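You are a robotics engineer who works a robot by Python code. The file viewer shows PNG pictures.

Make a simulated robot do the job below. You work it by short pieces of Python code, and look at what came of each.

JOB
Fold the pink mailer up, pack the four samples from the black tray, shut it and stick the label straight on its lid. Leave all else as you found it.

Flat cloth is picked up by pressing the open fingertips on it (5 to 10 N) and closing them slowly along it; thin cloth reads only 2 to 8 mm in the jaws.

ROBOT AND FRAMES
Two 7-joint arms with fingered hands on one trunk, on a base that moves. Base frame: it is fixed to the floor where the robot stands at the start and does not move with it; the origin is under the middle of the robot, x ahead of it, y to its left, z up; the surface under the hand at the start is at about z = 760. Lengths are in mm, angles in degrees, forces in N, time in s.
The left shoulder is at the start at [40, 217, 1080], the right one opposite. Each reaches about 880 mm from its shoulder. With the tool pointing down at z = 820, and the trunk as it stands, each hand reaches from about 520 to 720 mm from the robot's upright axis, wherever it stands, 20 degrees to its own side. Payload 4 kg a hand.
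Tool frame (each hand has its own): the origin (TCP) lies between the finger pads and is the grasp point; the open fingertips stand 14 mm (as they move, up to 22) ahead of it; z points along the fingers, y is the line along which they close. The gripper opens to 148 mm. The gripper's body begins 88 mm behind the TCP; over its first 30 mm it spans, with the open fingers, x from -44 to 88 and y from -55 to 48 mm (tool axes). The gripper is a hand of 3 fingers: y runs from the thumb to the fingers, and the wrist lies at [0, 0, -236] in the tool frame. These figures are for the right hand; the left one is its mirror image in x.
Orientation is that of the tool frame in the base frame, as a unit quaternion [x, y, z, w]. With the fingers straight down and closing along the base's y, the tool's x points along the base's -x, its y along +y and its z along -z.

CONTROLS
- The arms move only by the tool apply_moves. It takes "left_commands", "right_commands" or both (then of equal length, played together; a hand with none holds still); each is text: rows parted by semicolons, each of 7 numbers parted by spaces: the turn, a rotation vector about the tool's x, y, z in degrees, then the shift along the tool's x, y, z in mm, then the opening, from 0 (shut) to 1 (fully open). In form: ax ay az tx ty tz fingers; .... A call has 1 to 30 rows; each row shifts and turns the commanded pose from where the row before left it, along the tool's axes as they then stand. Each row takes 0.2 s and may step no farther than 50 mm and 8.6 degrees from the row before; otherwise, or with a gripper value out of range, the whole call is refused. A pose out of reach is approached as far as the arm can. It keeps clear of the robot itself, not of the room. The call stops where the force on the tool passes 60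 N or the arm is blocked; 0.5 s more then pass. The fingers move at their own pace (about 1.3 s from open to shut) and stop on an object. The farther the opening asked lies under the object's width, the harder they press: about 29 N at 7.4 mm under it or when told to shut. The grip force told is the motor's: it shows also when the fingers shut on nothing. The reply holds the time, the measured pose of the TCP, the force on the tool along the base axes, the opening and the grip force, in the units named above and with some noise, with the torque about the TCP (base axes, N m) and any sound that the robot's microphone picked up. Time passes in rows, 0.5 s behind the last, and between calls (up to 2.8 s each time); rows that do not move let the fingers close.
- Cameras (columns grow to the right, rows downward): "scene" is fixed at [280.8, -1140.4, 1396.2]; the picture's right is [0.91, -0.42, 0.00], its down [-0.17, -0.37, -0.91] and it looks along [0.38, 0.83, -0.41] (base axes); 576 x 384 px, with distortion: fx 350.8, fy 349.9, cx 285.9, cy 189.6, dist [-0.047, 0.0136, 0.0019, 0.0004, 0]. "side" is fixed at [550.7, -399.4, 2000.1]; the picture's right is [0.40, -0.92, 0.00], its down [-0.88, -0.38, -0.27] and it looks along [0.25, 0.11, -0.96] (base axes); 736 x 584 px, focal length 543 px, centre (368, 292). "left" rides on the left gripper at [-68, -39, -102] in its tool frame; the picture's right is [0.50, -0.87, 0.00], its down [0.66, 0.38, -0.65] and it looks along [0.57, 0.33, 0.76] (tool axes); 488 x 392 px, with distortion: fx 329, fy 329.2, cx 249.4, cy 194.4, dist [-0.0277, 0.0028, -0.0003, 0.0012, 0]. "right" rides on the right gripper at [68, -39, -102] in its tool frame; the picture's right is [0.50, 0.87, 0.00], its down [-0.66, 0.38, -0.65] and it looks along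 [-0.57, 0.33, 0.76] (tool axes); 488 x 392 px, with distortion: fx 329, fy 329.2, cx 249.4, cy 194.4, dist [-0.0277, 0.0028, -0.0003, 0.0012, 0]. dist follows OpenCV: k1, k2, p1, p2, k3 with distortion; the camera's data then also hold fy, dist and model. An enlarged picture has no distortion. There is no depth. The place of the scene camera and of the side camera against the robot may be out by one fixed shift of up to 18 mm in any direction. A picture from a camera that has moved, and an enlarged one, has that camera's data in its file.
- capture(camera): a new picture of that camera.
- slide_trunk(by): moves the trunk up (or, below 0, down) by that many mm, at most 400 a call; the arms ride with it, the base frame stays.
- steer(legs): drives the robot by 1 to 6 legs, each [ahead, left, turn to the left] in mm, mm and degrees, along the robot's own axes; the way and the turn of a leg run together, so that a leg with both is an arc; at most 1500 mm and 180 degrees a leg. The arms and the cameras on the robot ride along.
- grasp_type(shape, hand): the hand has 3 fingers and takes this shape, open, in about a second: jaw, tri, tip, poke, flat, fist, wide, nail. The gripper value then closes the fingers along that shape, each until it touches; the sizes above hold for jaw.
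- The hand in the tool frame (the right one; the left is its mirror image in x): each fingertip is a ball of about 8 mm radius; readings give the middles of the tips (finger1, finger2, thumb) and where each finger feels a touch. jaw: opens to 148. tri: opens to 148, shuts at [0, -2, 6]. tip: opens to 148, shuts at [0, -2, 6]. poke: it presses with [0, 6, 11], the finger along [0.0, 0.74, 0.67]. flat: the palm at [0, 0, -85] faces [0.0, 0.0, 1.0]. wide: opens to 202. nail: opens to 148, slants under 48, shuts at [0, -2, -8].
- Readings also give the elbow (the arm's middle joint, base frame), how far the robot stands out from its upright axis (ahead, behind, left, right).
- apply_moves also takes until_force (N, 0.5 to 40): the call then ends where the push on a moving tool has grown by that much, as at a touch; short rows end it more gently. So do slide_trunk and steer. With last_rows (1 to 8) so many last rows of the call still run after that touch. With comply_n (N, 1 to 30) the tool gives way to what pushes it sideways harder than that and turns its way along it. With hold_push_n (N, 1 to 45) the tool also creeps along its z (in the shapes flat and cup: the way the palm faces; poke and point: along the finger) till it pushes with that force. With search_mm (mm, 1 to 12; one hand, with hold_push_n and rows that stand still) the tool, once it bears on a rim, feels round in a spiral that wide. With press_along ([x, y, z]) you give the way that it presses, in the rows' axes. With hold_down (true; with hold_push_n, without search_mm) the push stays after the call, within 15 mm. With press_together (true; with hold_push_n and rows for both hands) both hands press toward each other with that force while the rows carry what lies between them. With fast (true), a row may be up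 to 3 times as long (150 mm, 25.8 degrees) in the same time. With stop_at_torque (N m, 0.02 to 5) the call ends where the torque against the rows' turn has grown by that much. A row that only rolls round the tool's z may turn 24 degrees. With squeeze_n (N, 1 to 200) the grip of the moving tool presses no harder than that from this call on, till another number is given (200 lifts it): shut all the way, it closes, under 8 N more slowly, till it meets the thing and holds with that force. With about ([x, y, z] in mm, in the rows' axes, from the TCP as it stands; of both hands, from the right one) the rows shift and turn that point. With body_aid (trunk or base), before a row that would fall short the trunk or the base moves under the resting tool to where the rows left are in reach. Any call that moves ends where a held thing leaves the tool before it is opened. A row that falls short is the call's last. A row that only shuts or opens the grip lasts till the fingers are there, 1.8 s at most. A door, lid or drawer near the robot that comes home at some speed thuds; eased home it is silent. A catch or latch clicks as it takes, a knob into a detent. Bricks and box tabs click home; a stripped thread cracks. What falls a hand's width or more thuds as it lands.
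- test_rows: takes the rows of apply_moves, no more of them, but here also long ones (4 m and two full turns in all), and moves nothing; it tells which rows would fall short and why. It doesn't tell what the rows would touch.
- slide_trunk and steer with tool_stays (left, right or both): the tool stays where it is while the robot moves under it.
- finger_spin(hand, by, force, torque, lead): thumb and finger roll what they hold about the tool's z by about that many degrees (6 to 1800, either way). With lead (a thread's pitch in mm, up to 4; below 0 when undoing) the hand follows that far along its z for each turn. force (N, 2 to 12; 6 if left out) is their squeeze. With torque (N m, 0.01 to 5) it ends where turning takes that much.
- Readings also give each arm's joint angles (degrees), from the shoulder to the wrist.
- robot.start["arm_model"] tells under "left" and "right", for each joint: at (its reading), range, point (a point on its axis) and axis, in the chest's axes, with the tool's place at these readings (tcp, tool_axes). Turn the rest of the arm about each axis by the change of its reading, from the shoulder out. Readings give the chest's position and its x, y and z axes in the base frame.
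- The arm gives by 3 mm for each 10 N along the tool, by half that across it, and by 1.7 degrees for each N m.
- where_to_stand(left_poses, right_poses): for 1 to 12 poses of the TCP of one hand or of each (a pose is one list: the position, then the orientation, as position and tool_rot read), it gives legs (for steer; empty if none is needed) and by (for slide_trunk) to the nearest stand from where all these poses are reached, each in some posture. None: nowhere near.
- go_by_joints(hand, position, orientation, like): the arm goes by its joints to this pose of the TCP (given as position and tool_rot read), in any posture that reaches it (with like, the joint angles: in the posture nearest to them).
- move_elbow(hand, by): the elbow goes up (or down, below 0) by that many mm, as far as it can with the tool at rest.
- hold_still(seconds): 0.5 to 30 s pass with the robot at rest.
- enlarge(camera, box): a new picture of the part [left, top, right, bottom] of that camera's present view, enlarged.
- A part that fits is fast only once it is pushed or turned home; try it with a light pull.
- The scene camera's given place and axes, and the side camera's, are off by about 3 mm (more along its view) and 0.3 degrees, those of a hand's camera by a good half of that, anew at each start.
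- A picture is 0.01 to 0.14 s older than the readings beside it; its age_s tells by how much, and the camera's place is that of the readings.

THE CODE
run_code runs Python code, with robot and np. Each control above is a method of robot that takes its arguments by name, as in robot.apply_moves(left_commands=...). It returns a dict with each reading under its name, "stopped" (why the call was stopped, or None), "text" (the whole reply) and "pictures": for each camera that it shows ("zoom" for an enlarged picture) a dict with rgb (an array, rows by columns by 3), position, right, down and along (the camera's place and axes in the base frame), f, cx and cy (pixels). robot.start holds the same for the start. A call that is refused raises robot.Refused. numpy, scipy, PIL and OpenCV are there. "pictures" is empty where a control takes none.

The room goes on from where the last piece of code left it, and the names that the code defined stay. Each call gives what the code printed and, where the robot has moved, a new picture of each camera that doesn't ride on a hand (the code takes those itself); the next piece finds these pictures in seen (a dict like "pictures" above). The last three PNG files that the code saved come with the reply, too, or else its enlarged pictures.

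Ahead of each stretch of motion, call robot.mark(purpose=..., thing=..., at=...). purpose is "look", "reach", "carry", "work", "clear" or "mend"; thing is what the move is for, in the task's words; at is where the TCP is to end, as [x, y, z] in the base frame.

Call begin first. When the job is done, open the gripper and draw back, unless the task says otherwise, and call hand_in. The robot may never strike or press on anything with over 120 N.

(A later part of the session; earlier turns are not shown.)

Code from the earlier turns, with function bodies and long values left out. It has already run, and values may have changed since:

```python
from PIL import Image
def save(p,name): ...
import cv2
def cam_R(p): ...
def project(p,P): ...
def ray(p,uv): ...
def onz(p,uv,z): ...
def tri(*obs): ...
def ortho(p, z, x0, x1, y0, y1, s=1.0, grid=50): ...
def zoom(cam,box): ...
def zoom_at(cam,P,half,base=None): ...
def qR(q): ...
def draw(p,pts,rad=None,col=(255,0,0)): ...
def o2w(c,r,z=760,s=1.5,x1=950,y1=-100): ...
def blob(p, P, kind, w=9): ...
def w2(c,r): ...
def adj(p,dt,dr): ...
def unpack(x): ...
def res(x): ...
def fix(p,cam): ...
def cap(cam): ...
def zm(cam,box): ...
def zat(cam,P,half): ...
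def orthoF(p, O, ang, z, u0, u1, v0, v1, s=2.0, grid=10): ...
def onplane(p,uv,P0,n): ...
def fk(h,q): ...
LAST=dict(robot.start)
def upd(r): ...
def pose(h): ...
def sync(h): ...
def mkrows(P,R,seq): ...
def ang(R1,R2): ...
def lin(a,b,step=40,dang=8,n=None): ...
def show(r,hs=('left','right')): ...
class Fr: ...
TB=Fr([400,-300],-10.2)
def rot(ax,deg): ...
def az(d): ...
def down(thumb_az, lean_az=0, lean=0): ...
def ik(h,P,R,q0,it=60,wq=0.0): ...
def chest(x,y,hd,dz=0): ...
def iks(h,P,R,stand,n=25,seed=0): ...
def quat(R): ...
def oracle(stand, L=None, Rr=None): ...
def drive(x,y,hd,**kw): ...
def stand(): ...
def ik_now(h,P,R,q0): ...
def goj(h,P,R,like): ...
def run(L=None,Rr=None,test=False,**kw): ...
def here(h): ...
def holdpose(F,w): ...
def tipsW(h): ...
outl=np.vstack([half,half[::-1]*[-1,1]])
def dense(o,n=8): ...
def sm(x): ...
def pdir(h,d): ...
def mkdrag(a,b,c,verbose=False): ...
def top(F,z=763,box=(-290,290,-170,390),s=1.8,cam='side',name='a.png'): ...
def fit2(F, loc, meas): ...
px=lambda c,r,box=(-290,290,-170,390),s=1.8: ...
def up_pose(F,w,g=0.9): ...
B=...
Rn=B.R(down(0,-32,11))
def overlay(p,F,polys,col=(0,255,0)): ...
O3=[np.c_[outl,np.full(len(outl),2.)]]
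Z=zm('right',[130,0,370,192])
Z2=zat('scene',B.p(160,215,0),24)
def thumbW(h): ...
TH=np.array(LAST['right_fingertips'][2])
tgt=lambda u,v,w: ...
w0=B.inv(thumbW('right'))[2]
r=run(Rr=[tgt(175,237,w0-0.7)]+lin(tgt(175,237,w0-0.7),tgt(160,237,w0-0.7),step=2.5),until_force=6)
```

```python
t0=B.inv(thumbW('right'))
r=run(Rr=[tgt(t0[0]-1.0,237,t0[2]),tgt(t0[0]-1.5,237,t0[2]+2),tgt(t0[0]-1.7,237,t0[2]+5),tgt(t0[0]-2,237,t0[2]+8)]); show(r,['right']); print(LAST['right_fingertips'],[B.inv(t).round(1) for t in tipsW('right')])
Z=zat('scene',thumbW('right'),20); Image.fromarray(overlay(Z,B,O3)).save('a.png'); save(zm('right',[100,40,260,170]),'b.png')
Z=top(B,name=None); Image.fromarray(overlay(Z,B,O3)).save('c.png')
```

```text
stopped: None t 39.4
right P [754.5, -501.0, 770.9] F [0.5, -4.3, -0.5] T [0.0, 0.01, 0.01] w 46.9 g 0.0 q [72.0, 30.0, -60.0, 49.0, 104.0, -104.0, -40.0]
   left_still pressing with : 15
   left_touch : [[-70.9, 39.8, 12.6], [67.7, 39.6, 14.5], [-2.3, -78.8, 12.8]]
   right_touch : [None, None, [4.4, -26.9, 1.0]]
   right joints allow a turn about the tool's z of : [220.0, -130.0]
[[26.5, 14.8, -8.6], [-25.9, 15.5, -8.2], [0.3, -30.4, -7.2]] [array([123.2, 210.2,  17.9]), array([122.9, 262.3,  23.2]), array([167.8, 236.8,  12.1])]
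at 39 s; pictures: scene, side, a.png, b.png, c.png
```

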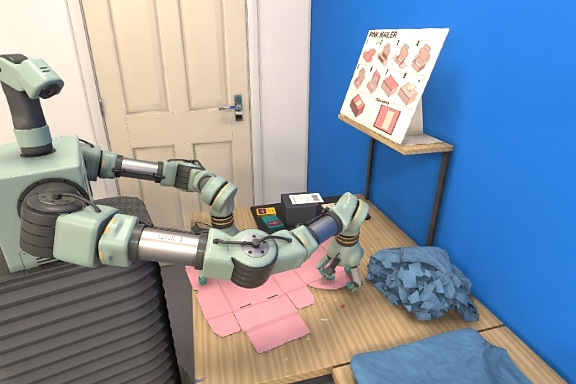

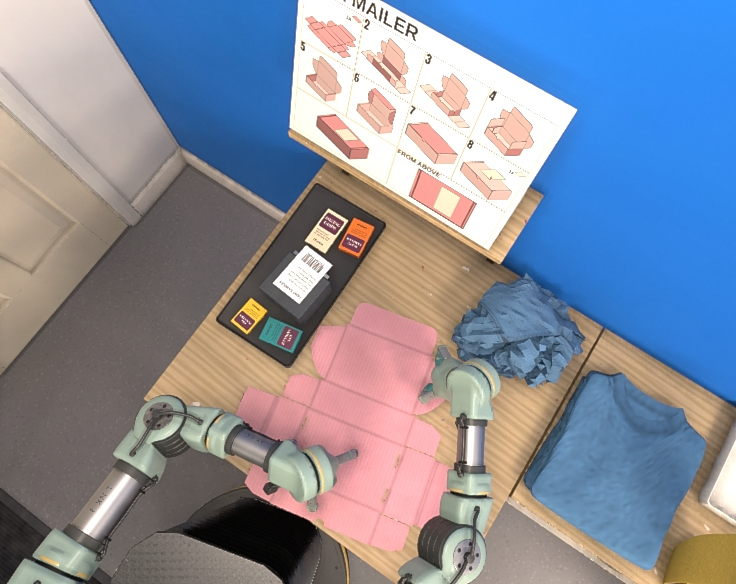

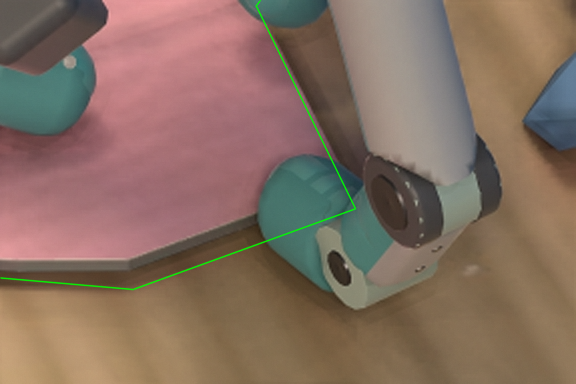

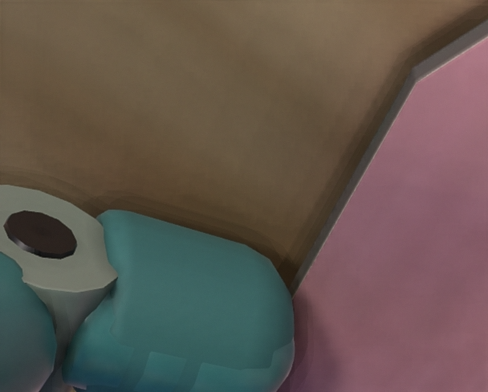

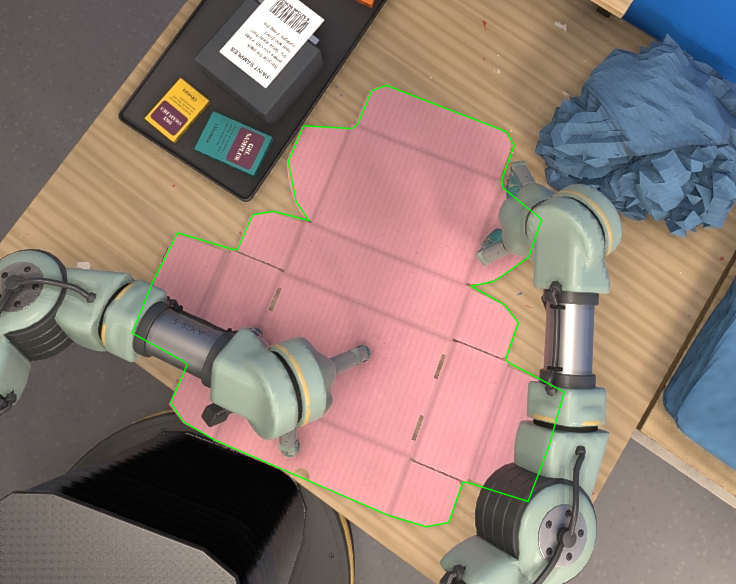

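```python
def about(F,pt,axis,deg,ps):
    Rw=rot(F.d(axis),deg); C=F.p(pt); return (C+Rw@(ps[0]-C),Rw@ps[1],ps[2])
a=here('right'); seq=[about(B,(0,72,0.5),(1,0,0),k*1.0,a) for k in range(1,8)]
robot.mark(purpose='work',thing='pink mailer back wall and lid',at=seq[-1][0].round().tolist())
r=run(Rr=seq,hold_push_n=3.5,press_along=pdir('right',B.d([-1,0,0]))); show(r,['right']); print(LAST['right_fingertips'],[B.inv(t).round(1) for t in tipsW('right')])
Z=zat('scene',B.p(100,215,0),55); Image.fromarray(overlay(Z,B,O3)).save('a.png'); save(cap('right'),'b.png')
Z=cap('left'); Image.fromarray(overlay(Z,B,O3)).save('c.png')
```

```text
stopped: None t 41.5
right P [751.0, -495.8, 792.7] F [-0.1, -0.5, 0.0] T [-0.03, 0.02, -0.03] w 43.6 g 0.0 q [70.0, 36.0, -60.0, 64.0, 101.0, -100.0, -35.0]
   left_still pressing with : 15
   left_touch : [[-70.7, 39.8, 13.0], [68.9, 38.6, 12.5], [-1.0, -78.0, 13.2]]
   right joints allow a turn about the tool's z of : [210.0, -130.0]
[[26.5, 14.8, -8.6], [-25.9, 15.5, -8.2], [0.1, -30.1, -7.8]] [array([117.9, 206.1,  36.3]), array([117.6, 257.1,  48. ]), array([162.3, 233.2,  34.2])]
at 42 s; pictures: scene, side, a.png, b.png, c.png
```

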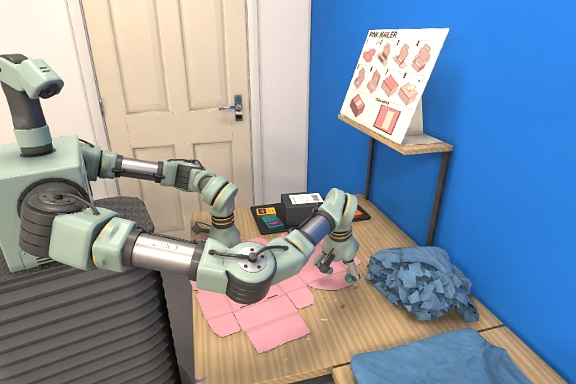

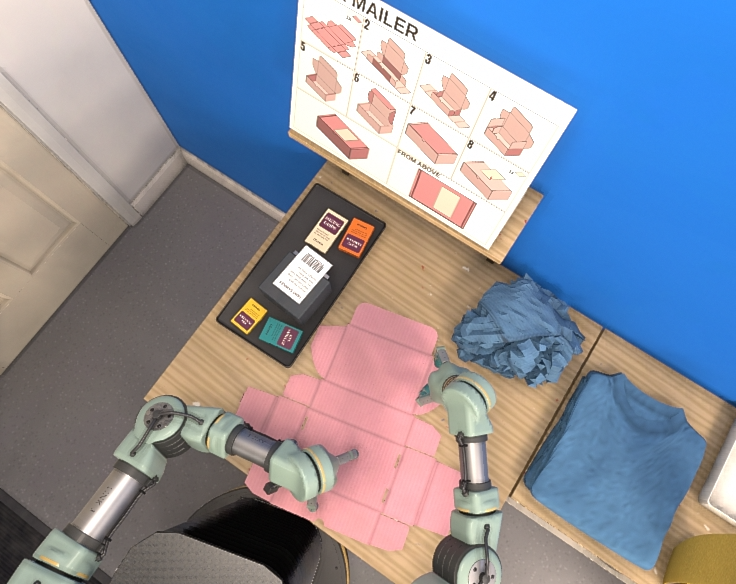

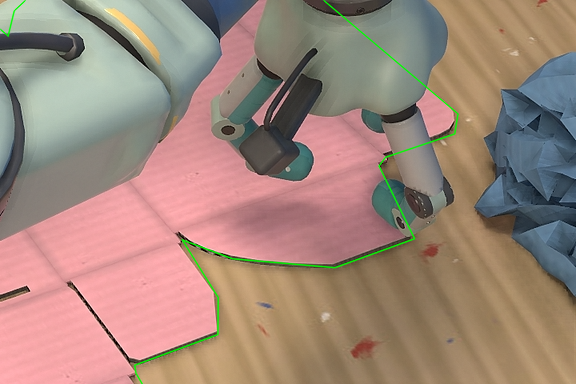

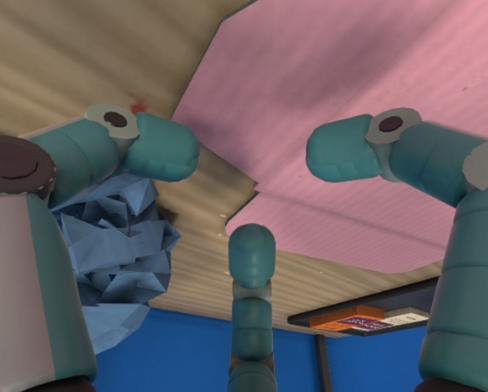

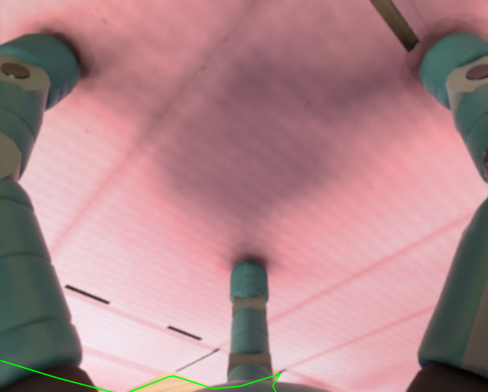

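```python
BX=Fr(TB.p(45,95,0),-10.2)
def wide_pose(F,w): return (F.p(-28,-47,w+2+8-12),F.R(down(210)),1.0)
sync('left'); a=here('left'); b=wide_pose(B,34)
seq=lin(a,(a[0]+[0,0,12],a[1],a[2]),n=1); seq+=lin(seq[-1],b,n=5)
print(run(L=seq+[wide_pose(B,0),wide_pose(BX,0)],test=True))
robot.mark(purpose='mend',thing='pink mailer',at=wide_pose(BX,0)[0].round().tolist())
r=run(L=seq)
r=upd(robot.grasp_type(shape='wide',hand='left')); print(LAST['left_fingertips'],[B.inv(t).round(1) for t in tipsW('left')])
r=run(L=lin(here('left'),wide_pose(B,8),n=2))
r=run(L=lin(here('left'),wide_pose(B,-10),step=4),until_force=6); show(r,['left']); print(LAST['left_fingertips'],[B.inv(t).round(1) for t in tipsW('left')])
```

```text
every row is in reach
True
Traceback (most recent call last):
  File "code33", line 8, in <module>
    r=run(L=seq)
  File "code19", line 20, in run
    r=upd(robot.apply_moves(**a,**kw))
          ~~~~~~~~~~~~~~~~~^^^^^^^^^^
Refused: row 2 steps farther than a row can; nothing moved
at 42 s; pictures: scene, side
```

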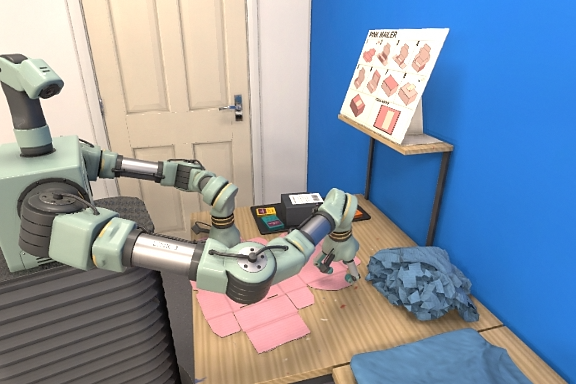

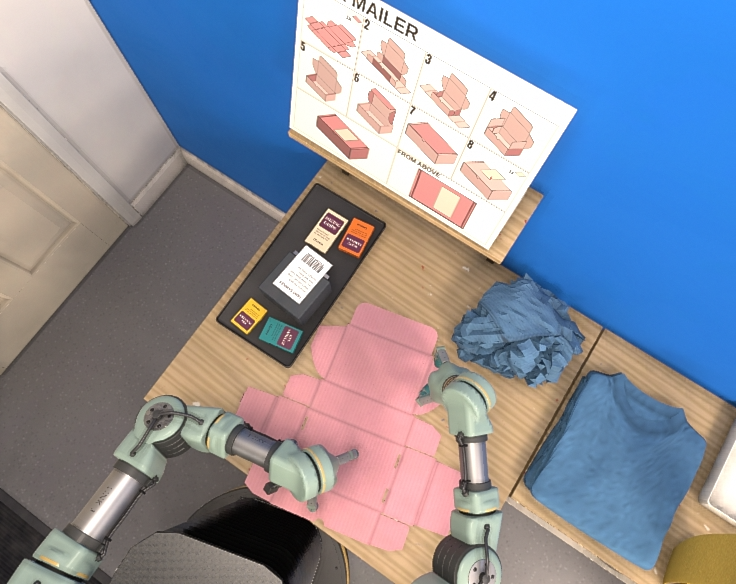

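```python
sync('left'); a=here('left'); b=wide_pose(B,36)
seq=lin(a,(a[0]+[0,0,14],a[1],a[2]),n=1); seq+=lin(seq[-1],b)
r=run(L=seq); print('err',(pose('left')[0]-b[0]).round(1),round(ang(pose('left')[1],b[1]),1)); sync('left')
r=upd(robot.grasp_type(shape='wide',hand='left')); print(LAST['left_fingertips'],[B.inv(t).round(1) for t in tipsW('left')])
r=run(L=lin(here('left'),wide_pose(B,8),n=2))
r=run(L=lin(here('left'),wide_pose(B,-10),step=4),until_force=6); show(r,['left']); print(LAST['left_fingertips'],[B.inv(t).round(1) for t in tipsW('left')])
```

```text
err [-1.4  0.5 -6.9] 1.1
[[-94.6, 55.0, -10.5], [95.6, 55.3, -10.9], [-0.6, -107.5, -13.0]] [array([  66.9, -101.6,   37.7]), array([-28.1,  63.2,  40.8]), array([-120.8, -101.7,   42.6])]
stopped: stopped in row 5 (left hand): the force on the tool changed by as much as was asked; the commanded pose now lies on the row's line, as far along as the tool got t 47.2
left P [466.3, -345.5, 756.3] F [0.9, 0.6, 3.7] T [-0.09, -0.06, 0.01] w 202.0 g 0.0 q [76.0, -4.0, -89.0, 93.0, 113.0, -114.0, 71.0]
   left_touch : [[-95.5, 54.4, -5.5], [96.4, 55.4, -6.0], [0.0, -108.4, -7.3]]
   left joints allow a turn about the tool's z of : [260.0, -110.0]
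   stopped in row 5 (left hand) : the force on the tool changed by as much as was asked; the commanded pose now lies on the row's line, as far along as the tool got
[[-95.7, 54.8, -12.3], [96.3, 55.3, -11.6], [-0.4, -108.7, -13.5]] [array([  67.1, -101.1,    7.6]), array([-28.3,  65.5,   7.4]), array([-122.1, -100.1,    8.3])]
at 47 s; pictures: scene, side
```

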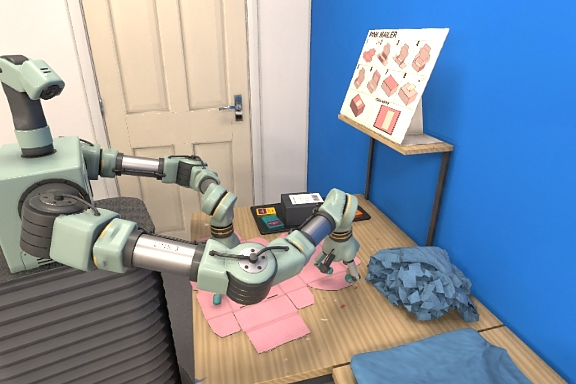

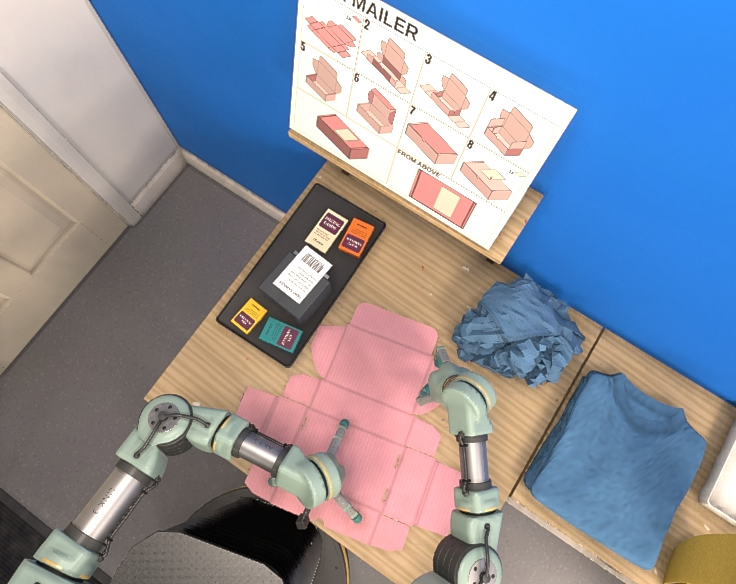

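```python
P0,R0_=pose('left'); Pl=B.inv(P0); Rl=B.M.T@R0_
seq=[here('left')]
for k in range(1,10):
    s=sm(k/9); F=Fr(B.O+(BX.O-B.O)*s,B.a+(BX.a-B.a)*s); seq.append((F.p(Pl),F.R(Rl),1.0))
r=run(L=seq,hold_push_n=14,press_along=[0,0,1],hold_down=True); show(r,['left']); print([BX.inv(t).round(1) for t in tipsW('left')])
Z=top(BX)
```

```text
stopped: None t 49.8
left P [447.0, -325.8, 756.1] F [3.2, -4.0, 13.5] T [0.13, 0.09, 0.28] w 201.7 g 0.1 q [75.0, -1.0, -89.0, 101.0, 112.0, -114.0, 64.0]
   left_still pressing with : 14
   left_touch : [[-95.2, 55.9, -5.8], [96.0, 55.6, -6.1], [0.5, -108.2, -8.2]]
   left joints allow a turn about the tool's z of : [250.0, -120.0]
[array([ 68.7, -96.9,   7. ]), array([-29.9,  66.8,   7.5]), array([-121.2, -100.3,    7.5])]
at 50 s; pictures: scene, side, a.png
```

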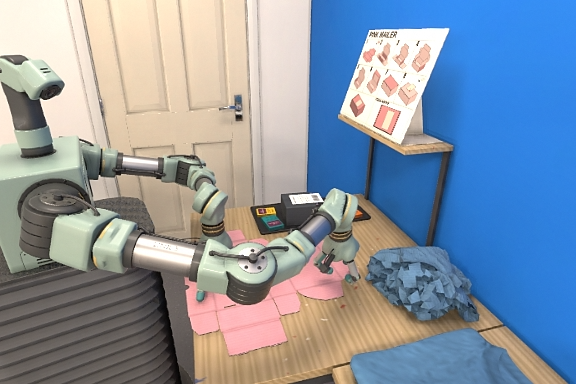

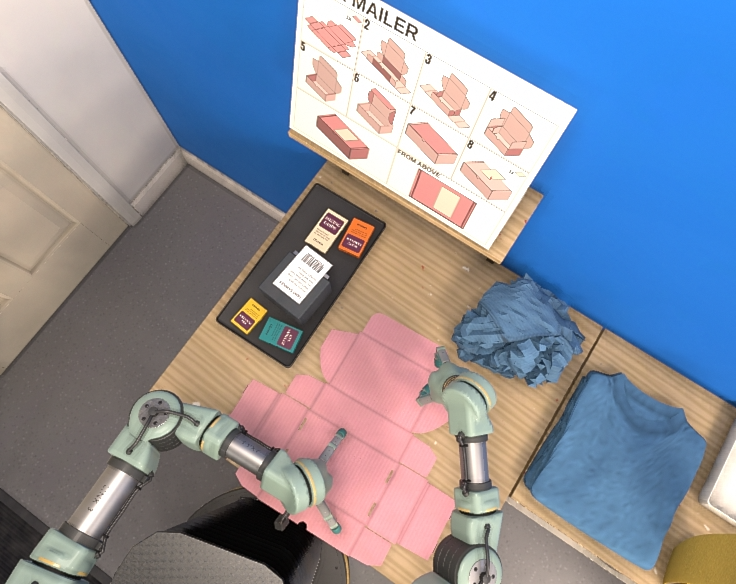

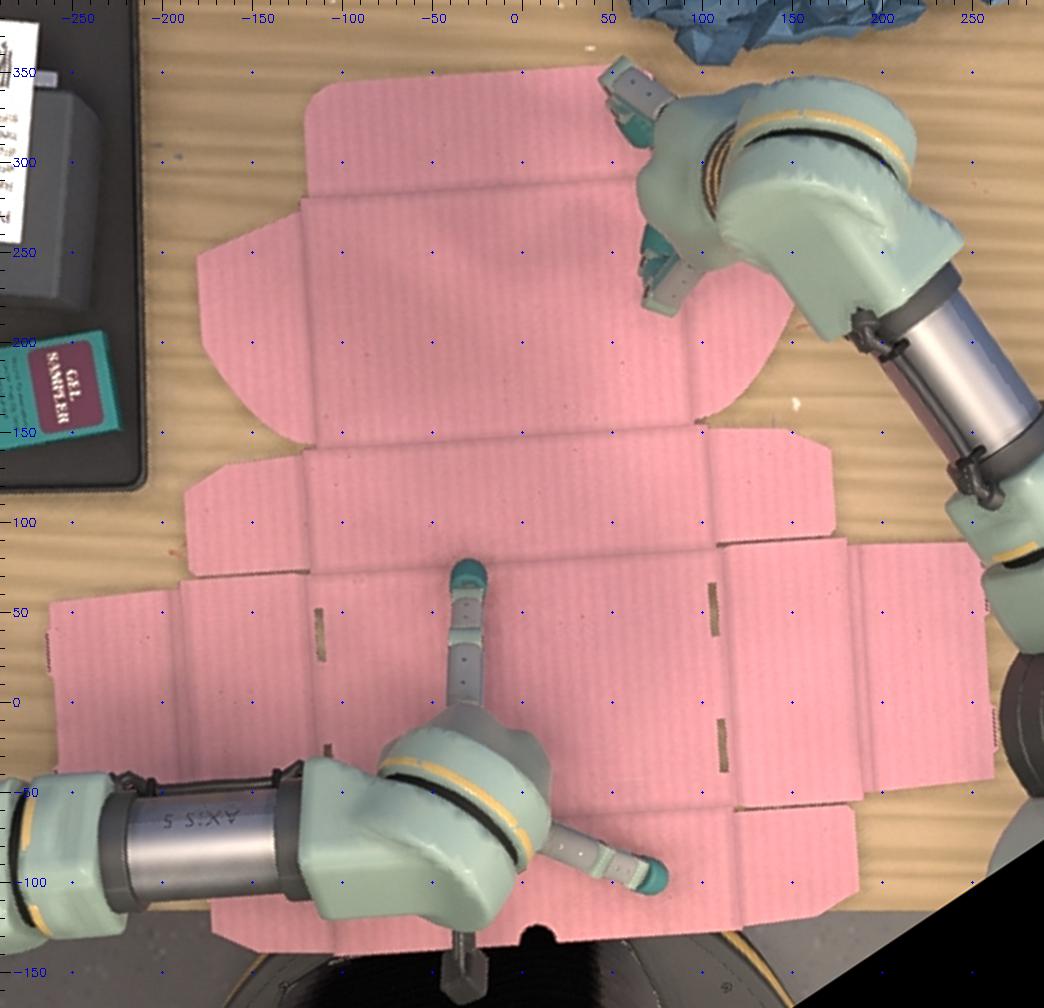

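```python
B=fit2(BX,[(-109.5,38),(109.5,38),(109.5,-38),(-165,253),(-105,281)],[px(320,634.5),px(713.5,609.5),px(722,745),px(197,256),px(301,198)])
robot.mark(purpose='work',thing='pink mailer',at=pose('left')[0].round().tolist())
r=run(L=[here('left')]*3,hold_push_n=26,press_along=[0,0,1],hold_down=True); print(r['left_ft_force'],[B.inv(t).round(1) for t in tipsW('left')])
Rn=B.R(down(0,-28,10.5))
tgt=lambda u,v,w:(B.p(u,v,w)-Rn@TH,Rn,0.30)
a=here('right'); print(B.inv(thumbW('right')))
seq=lin(a,tgt(114,295,28),n=2)+[tgt(113,296,15)]
print(run(Rr=seq+[tgt(113,296,5),tgt(100,296,5)],test=True))
robot.mark(purpose='reach',thing='pink mailer lid',at=tgt(113,296,6)[0].round().tolist())
r=run(Rr=seq); show(r,['right']); print([B.inv(t).round(1) for t in tipsW('right')])
Z=zm('right',[100,0,400,240]); Image.fromarray(overlay(Z,B,O3)).save('a.png')
Z=zat('scene',thumbW('right'),30); Image.fromarray(overlay(Z,B,O3)).save('b.png')
```

```text
fit [-0.3  6.4] 3.66 res [0.3 0.2 0.7 0.8 0.3]
[2.0, -1.2, 24.3] [array([  61.4, -108.3,    6.7]), array([-25.5,  62.3,   7.1]), array([-127.3,  -98.6,    6.7])]
[136.70346709 276.55366984  34.94391733]
every row is in reach
True
stopped: None t 52.7
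right P [777.6, -477.3, 772.4] F [0.0, -0.5, -0.3] T [-0.01, -0.01, 0.04] w 43.6 g 0.0 q [76.0, 22.0, -61.0, 34.0, 102.0, -102.0, -38.0]
   left_still pressing with : 26
   left_touch : [[-95.4, 55.1, -7.4], [96.2, 56.3, -6.9], [0.1, -108.9, -9.4]]
   right joints allow a turn about the tool's z of : [210.0, -130.0]
[array([ 68.6, 269.7,  20. ]), array([ 68.2, 322. ,  24.1]), array([113. , 296.4,  14.2])]
at 53 s; pictures: scene, side, a.png, b.png
```

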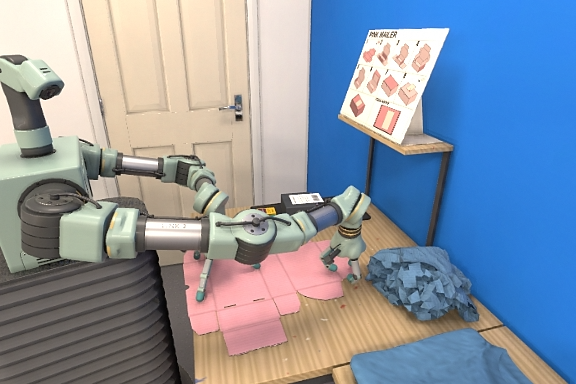

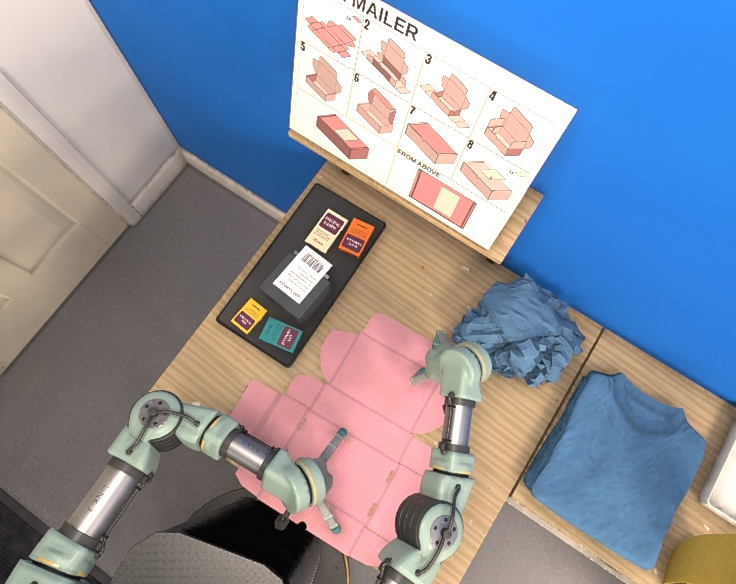

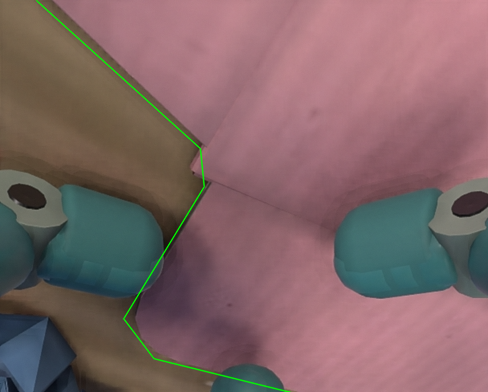

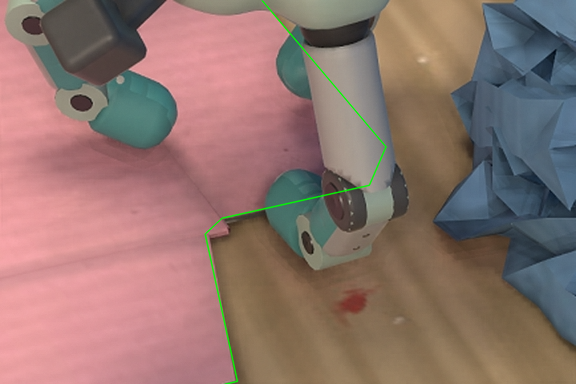

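```python
r=run(Rr=lin(here('right'),tgt(111,296,3),step=2.5),until_force=2.0); w0=B.inv(thumbW('right'))[2]; print(r['stopped'],w0,r.get('right_touch'))
robot.mark(purpose='work',thing='pink mailer back wall and lid',at=tgt(104,294,24)[0].round().tolist())
r=run(Rr=lin(tgt(111,296,w0-0.6),tgt(98,296,w0-0.6),step=2.5),until_force=5); print(r['stopped'],B.inv(thumbW('right')),r.get('right_touch'),r['right_ft_force'])
a=here('right'); a=(a[0]+B.d([-1.5,0,0]),a[1],a[2]); seq=[a,a]+[about(B,(0,72,0.5),(1,0,0),x,a) for x in (0.4,0.9,1.5,2.2,3,4)]
r=run(Rr=seq,hold_push_n=5,press_along=pdir('right',B.d([-1,0,0]))); show(r,['right']); print(LAST['right_fingertips'],[B.inv(t).round(1) for t in tipsW('right')])
Z=zat('scene',B.p(100,230,0),50); Image.fromarray(overlay(Z,B,O3)).save('a.png'); save(zm('right',[100,0,400,240]),'b.png')
```

```text
stopped in row 5 (right hand): the force on the tool changed by as much as was asked; the commanded pose now lies on the row's line, as far along as the tool got 6.438191184063612 [None, None, [4.3, -33.2, -0.8]]
stopped in row 6 (right hand): the force on the tool changed by as much as was asked; the commanded pose now lies on the row's line, as far along as the tool got [104.47918958 296.18090698   7.13383366] [None, None, [1.9, -28.4, 0.3]] [-1.2, -2.8, 0.8]
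stopped: None t 58.6
right P [776.4, -468.1, 779.4] F [0.3, -4.4, 0.5] T [0.01, 0.01, 0.03] w 46.8 g 0.0 q [74.0, 26.0, -61.0, 47.0, 99.0, -100.0, -31.0]
   left_still pressing with : 26
   left_touch : [[-95.1, 54.7, -8.1], [96.2, 55.1, -6.8], [0.5, -110.1, -8.7]]
   right_touch : [None, None, [2.5, -25.6, 0.0]]
   right joints allow a turn about the tool's z of : [200.0, -140.0]
[[26.5, 14.8, -8.6], [-25.9, 15.5, -8.2], [-0.1, -31.1, -8.0]] [array([ 59.6, 267. ,  25. ]), array([ 59.3, 318.8,  32.9]), array([105. , 294.1,  21.2])]
at 59 s; pictures: scene, side, a.png, b.png
```

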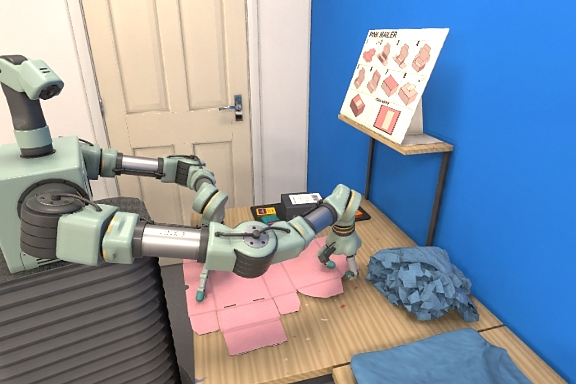

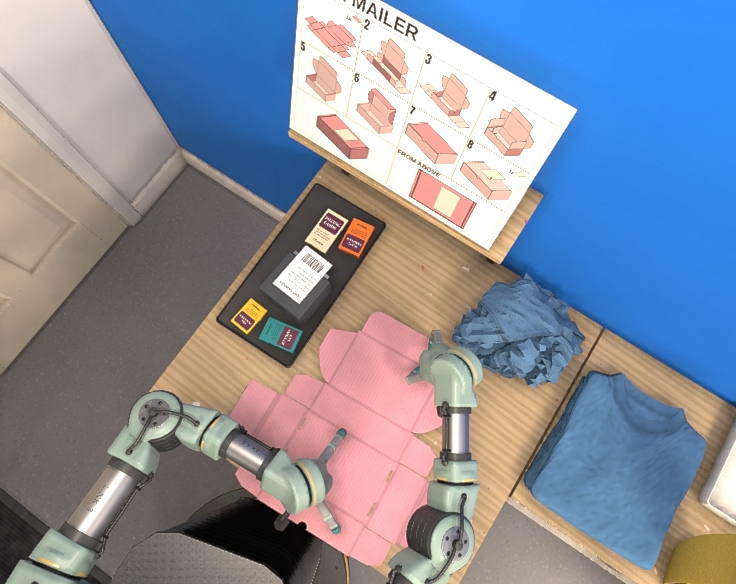

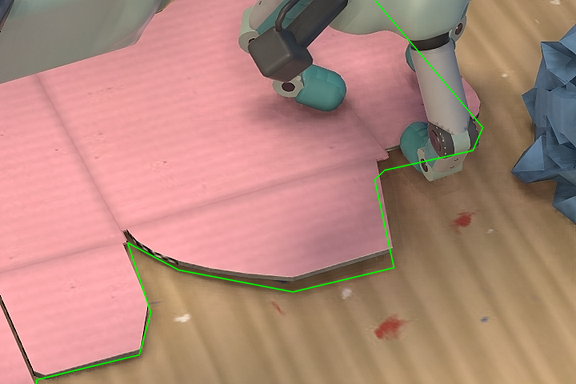

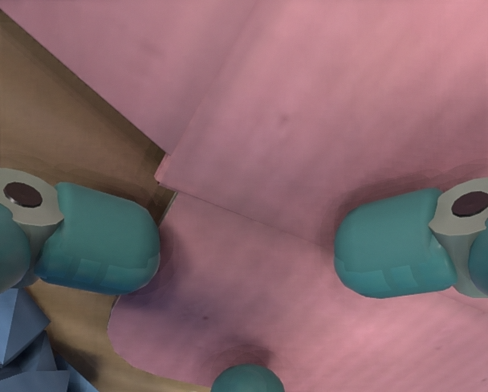

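```python
def arcB(a,degs,extra=0,shrink=0):
    out=[]; n=len(degs)
    for i,x in enumerate(degs):
        f=(i+1)/n; T=a[0]+a[1]@np.array([3,-26,0.]); Rw=rot(B.d([1,0,0]),extra*f); rad=B.inv(T)-[0,72,0.5]; rad[0]=0; rad/=np.linalg.norm(rad)
        b=(T+Rw@(a[0]-T)-B.d(rad)*shrink*f,Rw@a[1],a[2]); out.append(about(B,(0,72,0.5),(1,0,0),x,b))
    return out
a=here('right')
print(run(Rr=arcB(a,np.arange(4,61,4),3,1),test=True))
seq=arcB(a,np.cumsum([1,1.5,2,2.5,2.5,2.5,2.5,2.5,2.5,2.5,2,1.5]),3,0.7)
robot.mark(purpose='work',thing='pink mailer back wall and lid',at=seq[-1][0].round().tolist())
r=run(Rr=seq,hold_push_n=5,press_along=pdir('right',B.d([-1,0,0]))); show(r,['right']); print([B.inv(t).round(1) for t in tipsW('right')])
Z=zat('scene',B.p(100,200,40),70); Image.fromarray(overlay(Z,B,O3)).save('a.png'); save(cap('right'),'b.png')
```

```text
every row is in reach
True
stopped: None t 61.7
right P [746.0, -457.8, 874.2] F [-0.1, -0.3, -0.5] T [0.0, 0.02, -0.01] w 43.5 g 0.0 q [69.0, 43.0, -61.0, 97.0, 78.0, -93.0, -6.0]
   left_still pressing with : 26
   left_touch : [[-96.2, 55.7, -7.3], [95.2, 54.9, -7.0], [0.1, -109.2, -7.4]]
   right joints allow a turn about the tool's z of : [180.0, -170.0]
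[array([ 52.8, 235.8, 105.8]), array([ 52.6, 277.6, 137.5]), array([ 97.9, 261.3, 115.2])]
at 62 s; pictures: scene, side, a.png, b.png
```

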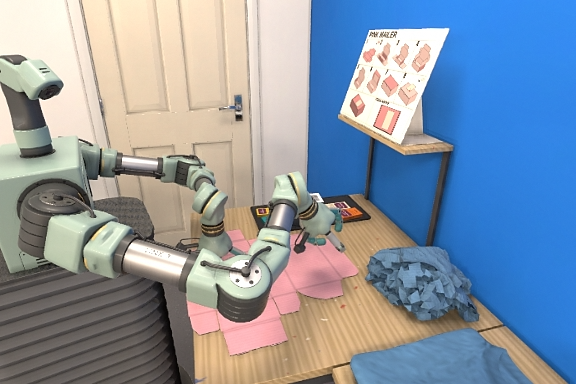

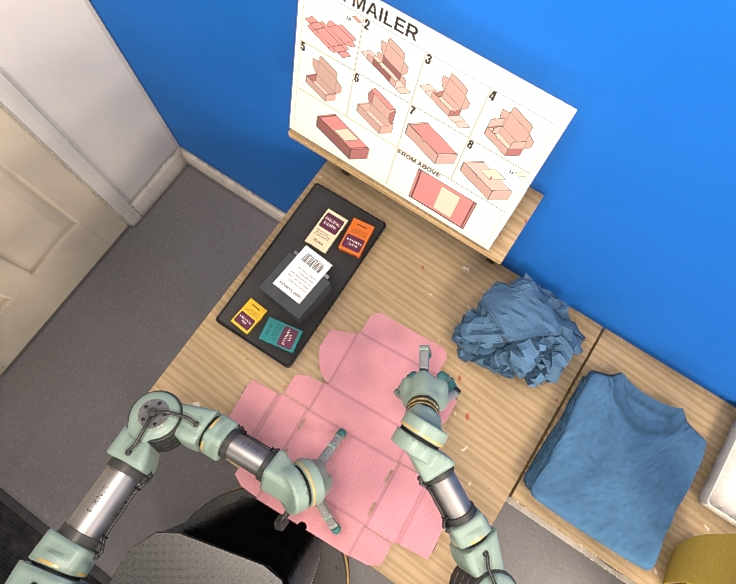

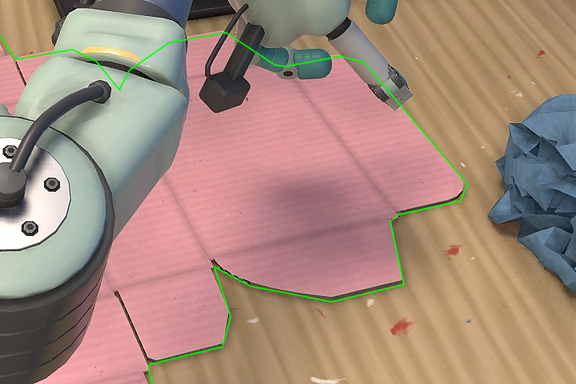

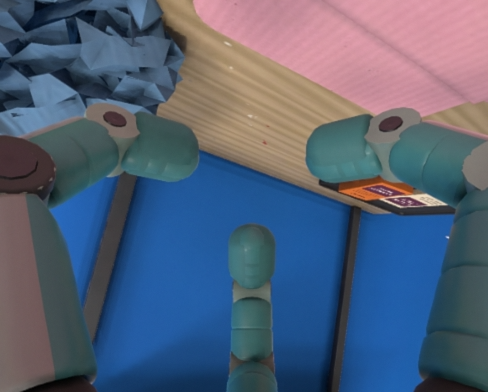

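```python
robot.mark(purpose='mend',thing='pink mailer lid',at=B.p(113,296,6).round().tolist())
r=upd(robot.grasp_type(shape='poke',hand='right')); print(r['right_fingertips'],r['right_width']); sync('right')
PK=np.array(r['right_fingertips'][2])
Rp=B.R(down(0,-10,11))
tg=lambda u,v,w,R=None:(B.p(u,v,w)-(Rp if R is None else R)@PK,Rp if R is None else R,1.0)
print(ik_now('right',*tg(105,296,6)[:2],LAST['right_joint angles']))
seq=lin(here('right'),tg(114,295,35),step=35)
print(run(Rr=seq+[tg(113,296,5),tg(100,296,5)],test=True))
P,R=pose('right'); save(zat('scene',P,45),'a.png'); save(cap('right'),'b.png')
```

```text
[[14.9, 8.6, -29.0], [-15.1, 8.0, -28.6], [0.1, 5.0, 4.0]] 0.0
(array([  79.73697261,   18.23248157,  -62.64016762,   17.07720772,
        106.15371794, -101.38160542,  -51.00889527]), np.float64(0.21548605587718123))
every row is in reach
True
at 63 s; pictures: scene, side, a.png, b.png
```

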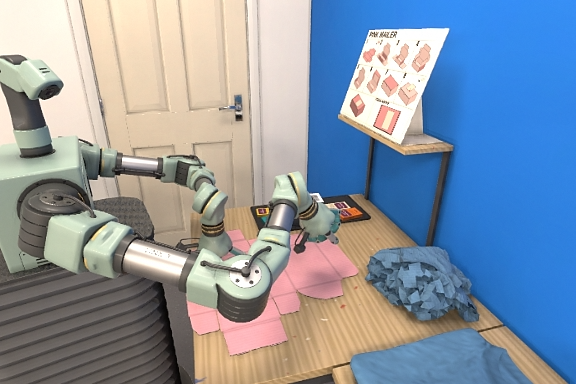

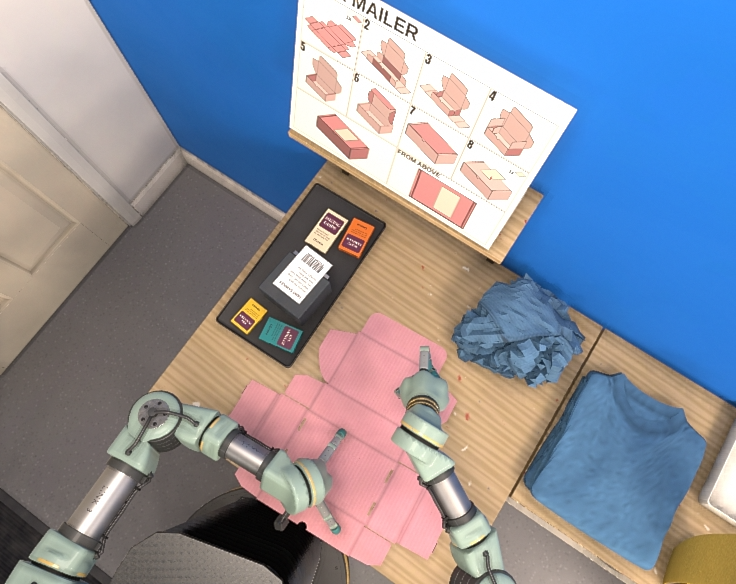

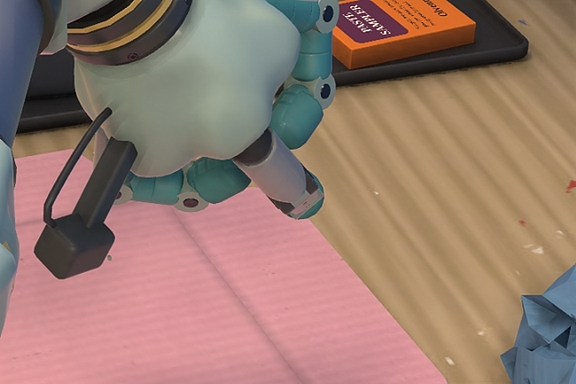

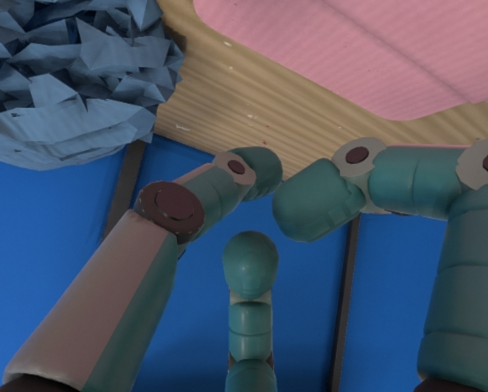

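```python
P,R=pose('right'); Z=zm('right',[130,120,300,260]); save(Z,'a.png'); c=cap('right')
for uv in ((235,167),(172,203)):
    print((R.T@(onplane(c,uv,P+R[:,0]*9,R[:,0])-P)).round(1))
```

```text
[  9.   -9.2 -12.6]
[  9.  -26.4 -39.8]
at 63 s; pictures: a.png
```

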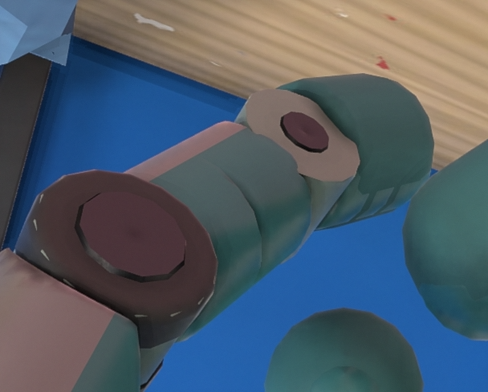

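```python
Ha=zat('side',B.p(130,370,50),45); Hb=zat('scene',B.p(130,370,50),35); Hc=zm('right',[0,0,240,192])
save(Ha,'a.png'); save(Hb,'b.png'); save(Hc,'c.png')
```

```text
at 63 s; pictures: a.png, b.png, c.png
```

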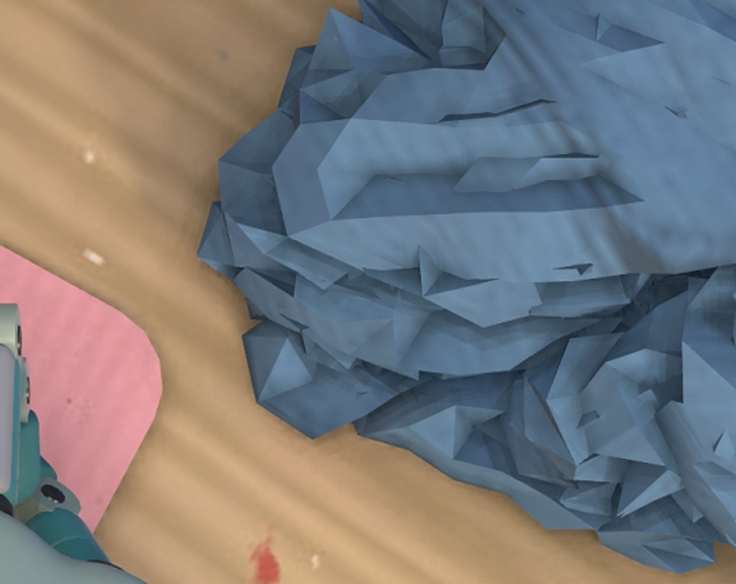

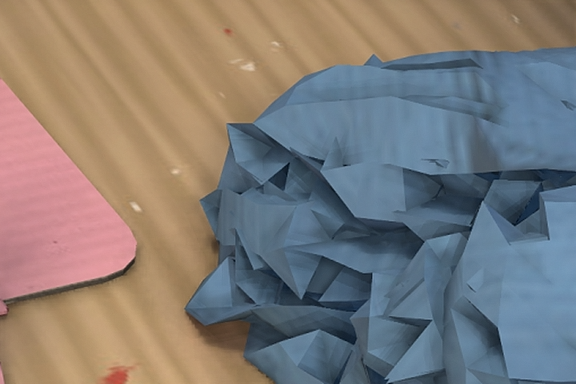

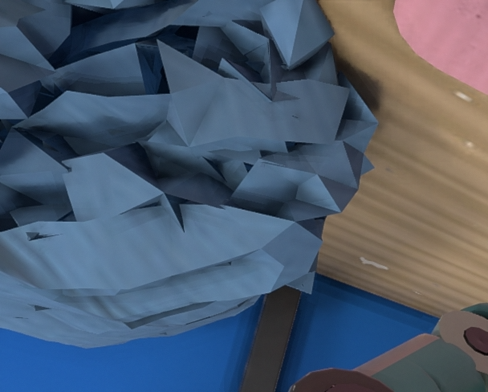

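```python
HP=[]
for a,b in (((256,402),(185,310)),((314,438),(205,325)),((287,340),(231,257)),((197,256),(200,200)),((236,222),(227,123)),((358,432),(246,358)),((420,248),(340,135))):
    X,e=tri((Ha,a),(Hb,b)); print(B.inv(X).round(),e); HP.append(X)
HP=np.array(HP)
def handpts(P,R,shape='poke',h='right'):
    sx=1 if h=='right' else -1
    if shape=='poke':
        L=[(0,5,4,10),(0,-9,-12.6,10),(0,-26,-40,11),(0,-35,-70,11)]
        for s in (1,-1): L+=[(s*15,8,-29,10),(s*34,20,-30,10),(s*55,32,-50,11),(s*42,25,-75,11)]
    L+=[(0,0,-110,52),(0,0,-160,45),(0,0,-236,60),(sx*70,-40,-104,20)]
    L=np.array(L,float); return P+L[:,:3]@R.T, L[:,3]
for ta,la,l in ((-8,-18,21),(-8,-28,22),(-15,-25,21)):
    R=B.R(down(ta,la,l)); P=B.p(110,294,7)-R@PK; X,rr=handpts(P,R)
    print(ta,la,l,'clear',(np.linalg.norm(X[:,None]-HP[None],axis=2)-rr[:,None]).min().round(),'far knuckle',B.inv(X[10]).round(),ik_now('right',P,R,LAST['right_joint angles'])[0].round())
```

```text
[120. 341.   0.] [0.2, 0.2]
[138. 338.   8.] [0.2, 0.2]
[119. 357.  18.] [0.9, 0.9]
[ 86. 365.  17.] [0.1, 0.1]
[ 89. 370.  51.] [0.1, 0.1]
[149. 347.  -0.] [0.2, 0.2]
[134. 383.  73.] [0.8, 0.8]
-8 -18 21 clear 27.0 far knuckle [112. 346.  70.] [ 73.  30. -59.  39. 110. -96. -38.]
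-8 -28 22 clear 32.0 far knuckle [112. 341.  74.] [ 70.  34. -59.  49. 107. -92. -35.]
-15 -25 21 clear 31.0 far knuckle [118. 345.  70.] [ 71.  32. -58.  46. 107. -94. -28.]
at 63 s; pictures: none, as the robot has not moved
```

```python
Rp=B.R(down(-8,-20,21))
seq=lin(here('right'),tg(114,292,36),step=35)+[tg(112,295,20),tg(112,295,13)]
r=run(Rr=seq); print(B.inv(thumbW('right')).round(1))
r=run(Rr=lin(here('right'),tg(112,295,3),step=2.5),until_force=2.5); w0=B.inv(thumbW('right'))[2]; print(r['stopped'],w0,r.get('right_touch'),r['right_fingertips'][2],r['right_ft_force'])
robot.mark(purpose='work',thing='pink mailer back wall and lid',at=tg(102,295,6)[0].round().tolist())
r=run(Rr=[tg(111.5,295,w0-1.2)]+lin(tg(111.5,295,w0-1.2),tg(96,295,w0-1.2),step=2.0),until_force=8); print(r['stopped'],B.inv(thumbW('right')),r.get('right_touch'),r['right_fingertips'][2],r['right_ft_force'])
Z=zat('scene',thumbW('right'),16); Image.fromarray(overlay(Z,B,O3)).save('a.png'); save(zm('right',[190,100,310,196]),'b.png')
```

```text
[115.  295.2  10.4]
stopped in row 4 (right hand): the force on the tool changed by as much as was asked; the commanded pose now lies on the row's line, as far along as the tool got 6.402232515756737 [None, None, [4.7, 2.9, 13.6]] [-0.1, 0.9, 5.4] [0.4, 0.4, 1.6]
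stopped in row 6 (right hand): the force on the tool changed by as much as was asked; the commanded pose now lies on the row's line, as far along as the tool got [111.04758332 296.23273533   8.48271126] [None, None, [5.3, 0.3, 15.1]] [0.5, -0.1, 5.4] [-0.6, 1.9, 4.8]
at 69 s; pictures: scene, side, a.png, b.png
```

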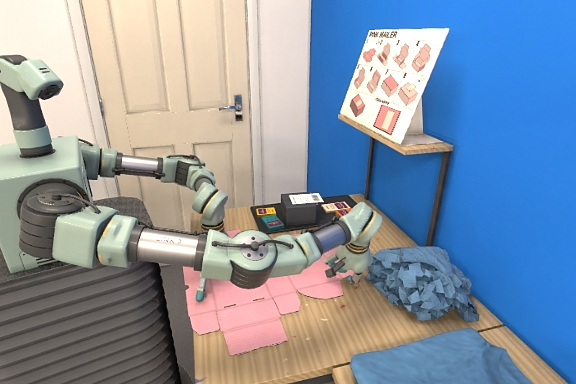

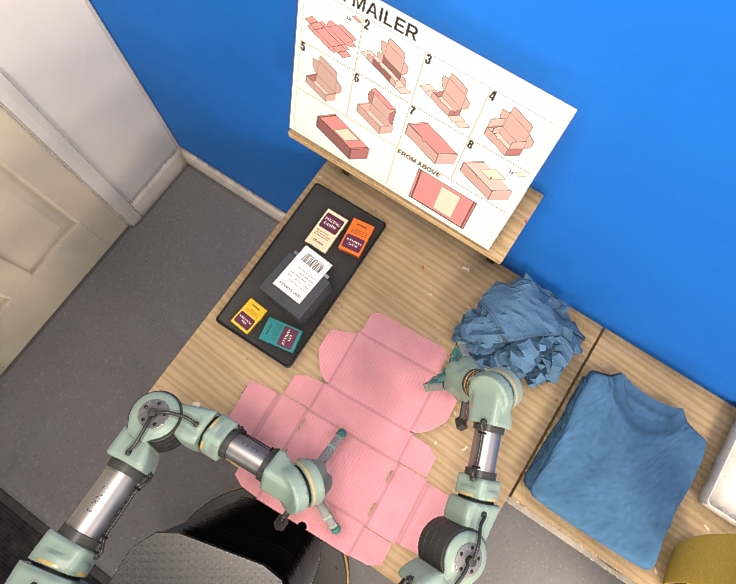

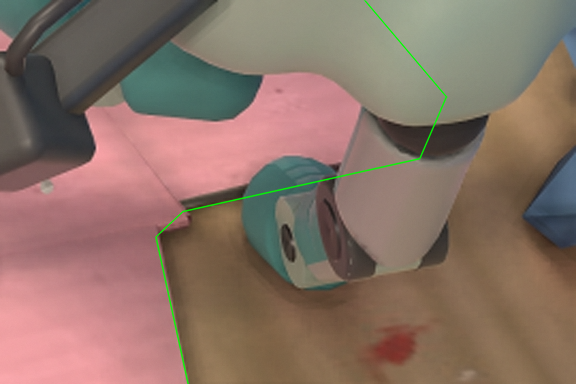

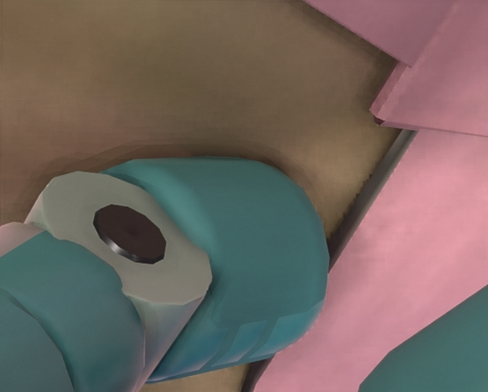

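```python
PK=np.array(LAST['right_fingertips'][2]); t0=B.inv(thumbW('right'))
Rp=B.R(down(-8,-18,24))
seq=lin(here('right'),tg(106,296,t0[2]-1),n=2)+lin(tg(106,296,t0[2]-1),tg(96,296,t0[2]-1),n=4); seq+=[seq[-1]]*2
r=run(Rr=seq,hold_push_n=3,press_along=pdir('right',[0,0,-1])); print(r['stopped'],B.inv(thumbW('right')),r.get('right_touch'),r['right_fingertips'][2],r['right_ft_force'],r['left_torque']); show(r,[])
Z=zat('scene',thumbW('right'),16); Image.fromarray(overlay(Z,B,O3)).save('a.png'); save(zm('right',[190,100,310,196]),'b.png')
```

```text
None [102.98724725 295.50482334   7.09072391] [None, None, [3.2, 0.2, 14.3]] [-0.1, -2.1, 7.3] [-0.7, -4.7, 3.0] [0.08, 0.13, 0.39]
stopped: None t 70.8
   left_mean force : [1.55, 0.51, 27.02]
   left_still pressing with : 26
   left_touch : [[-95.7, 54.4, -6.9], [96.1, 54.4, -6.7], [-0.5, -109.6, -7.7]]
   right_mean force : [-0.7, -4.33, 3.7]
   right_touch : [None, None, [3.2, 0.2, 14.3]]
   right joints allow a turn about the tool's z of : [210.0, -130.0]
at 71 s; pictures: scene, side, a.png, b.png
```

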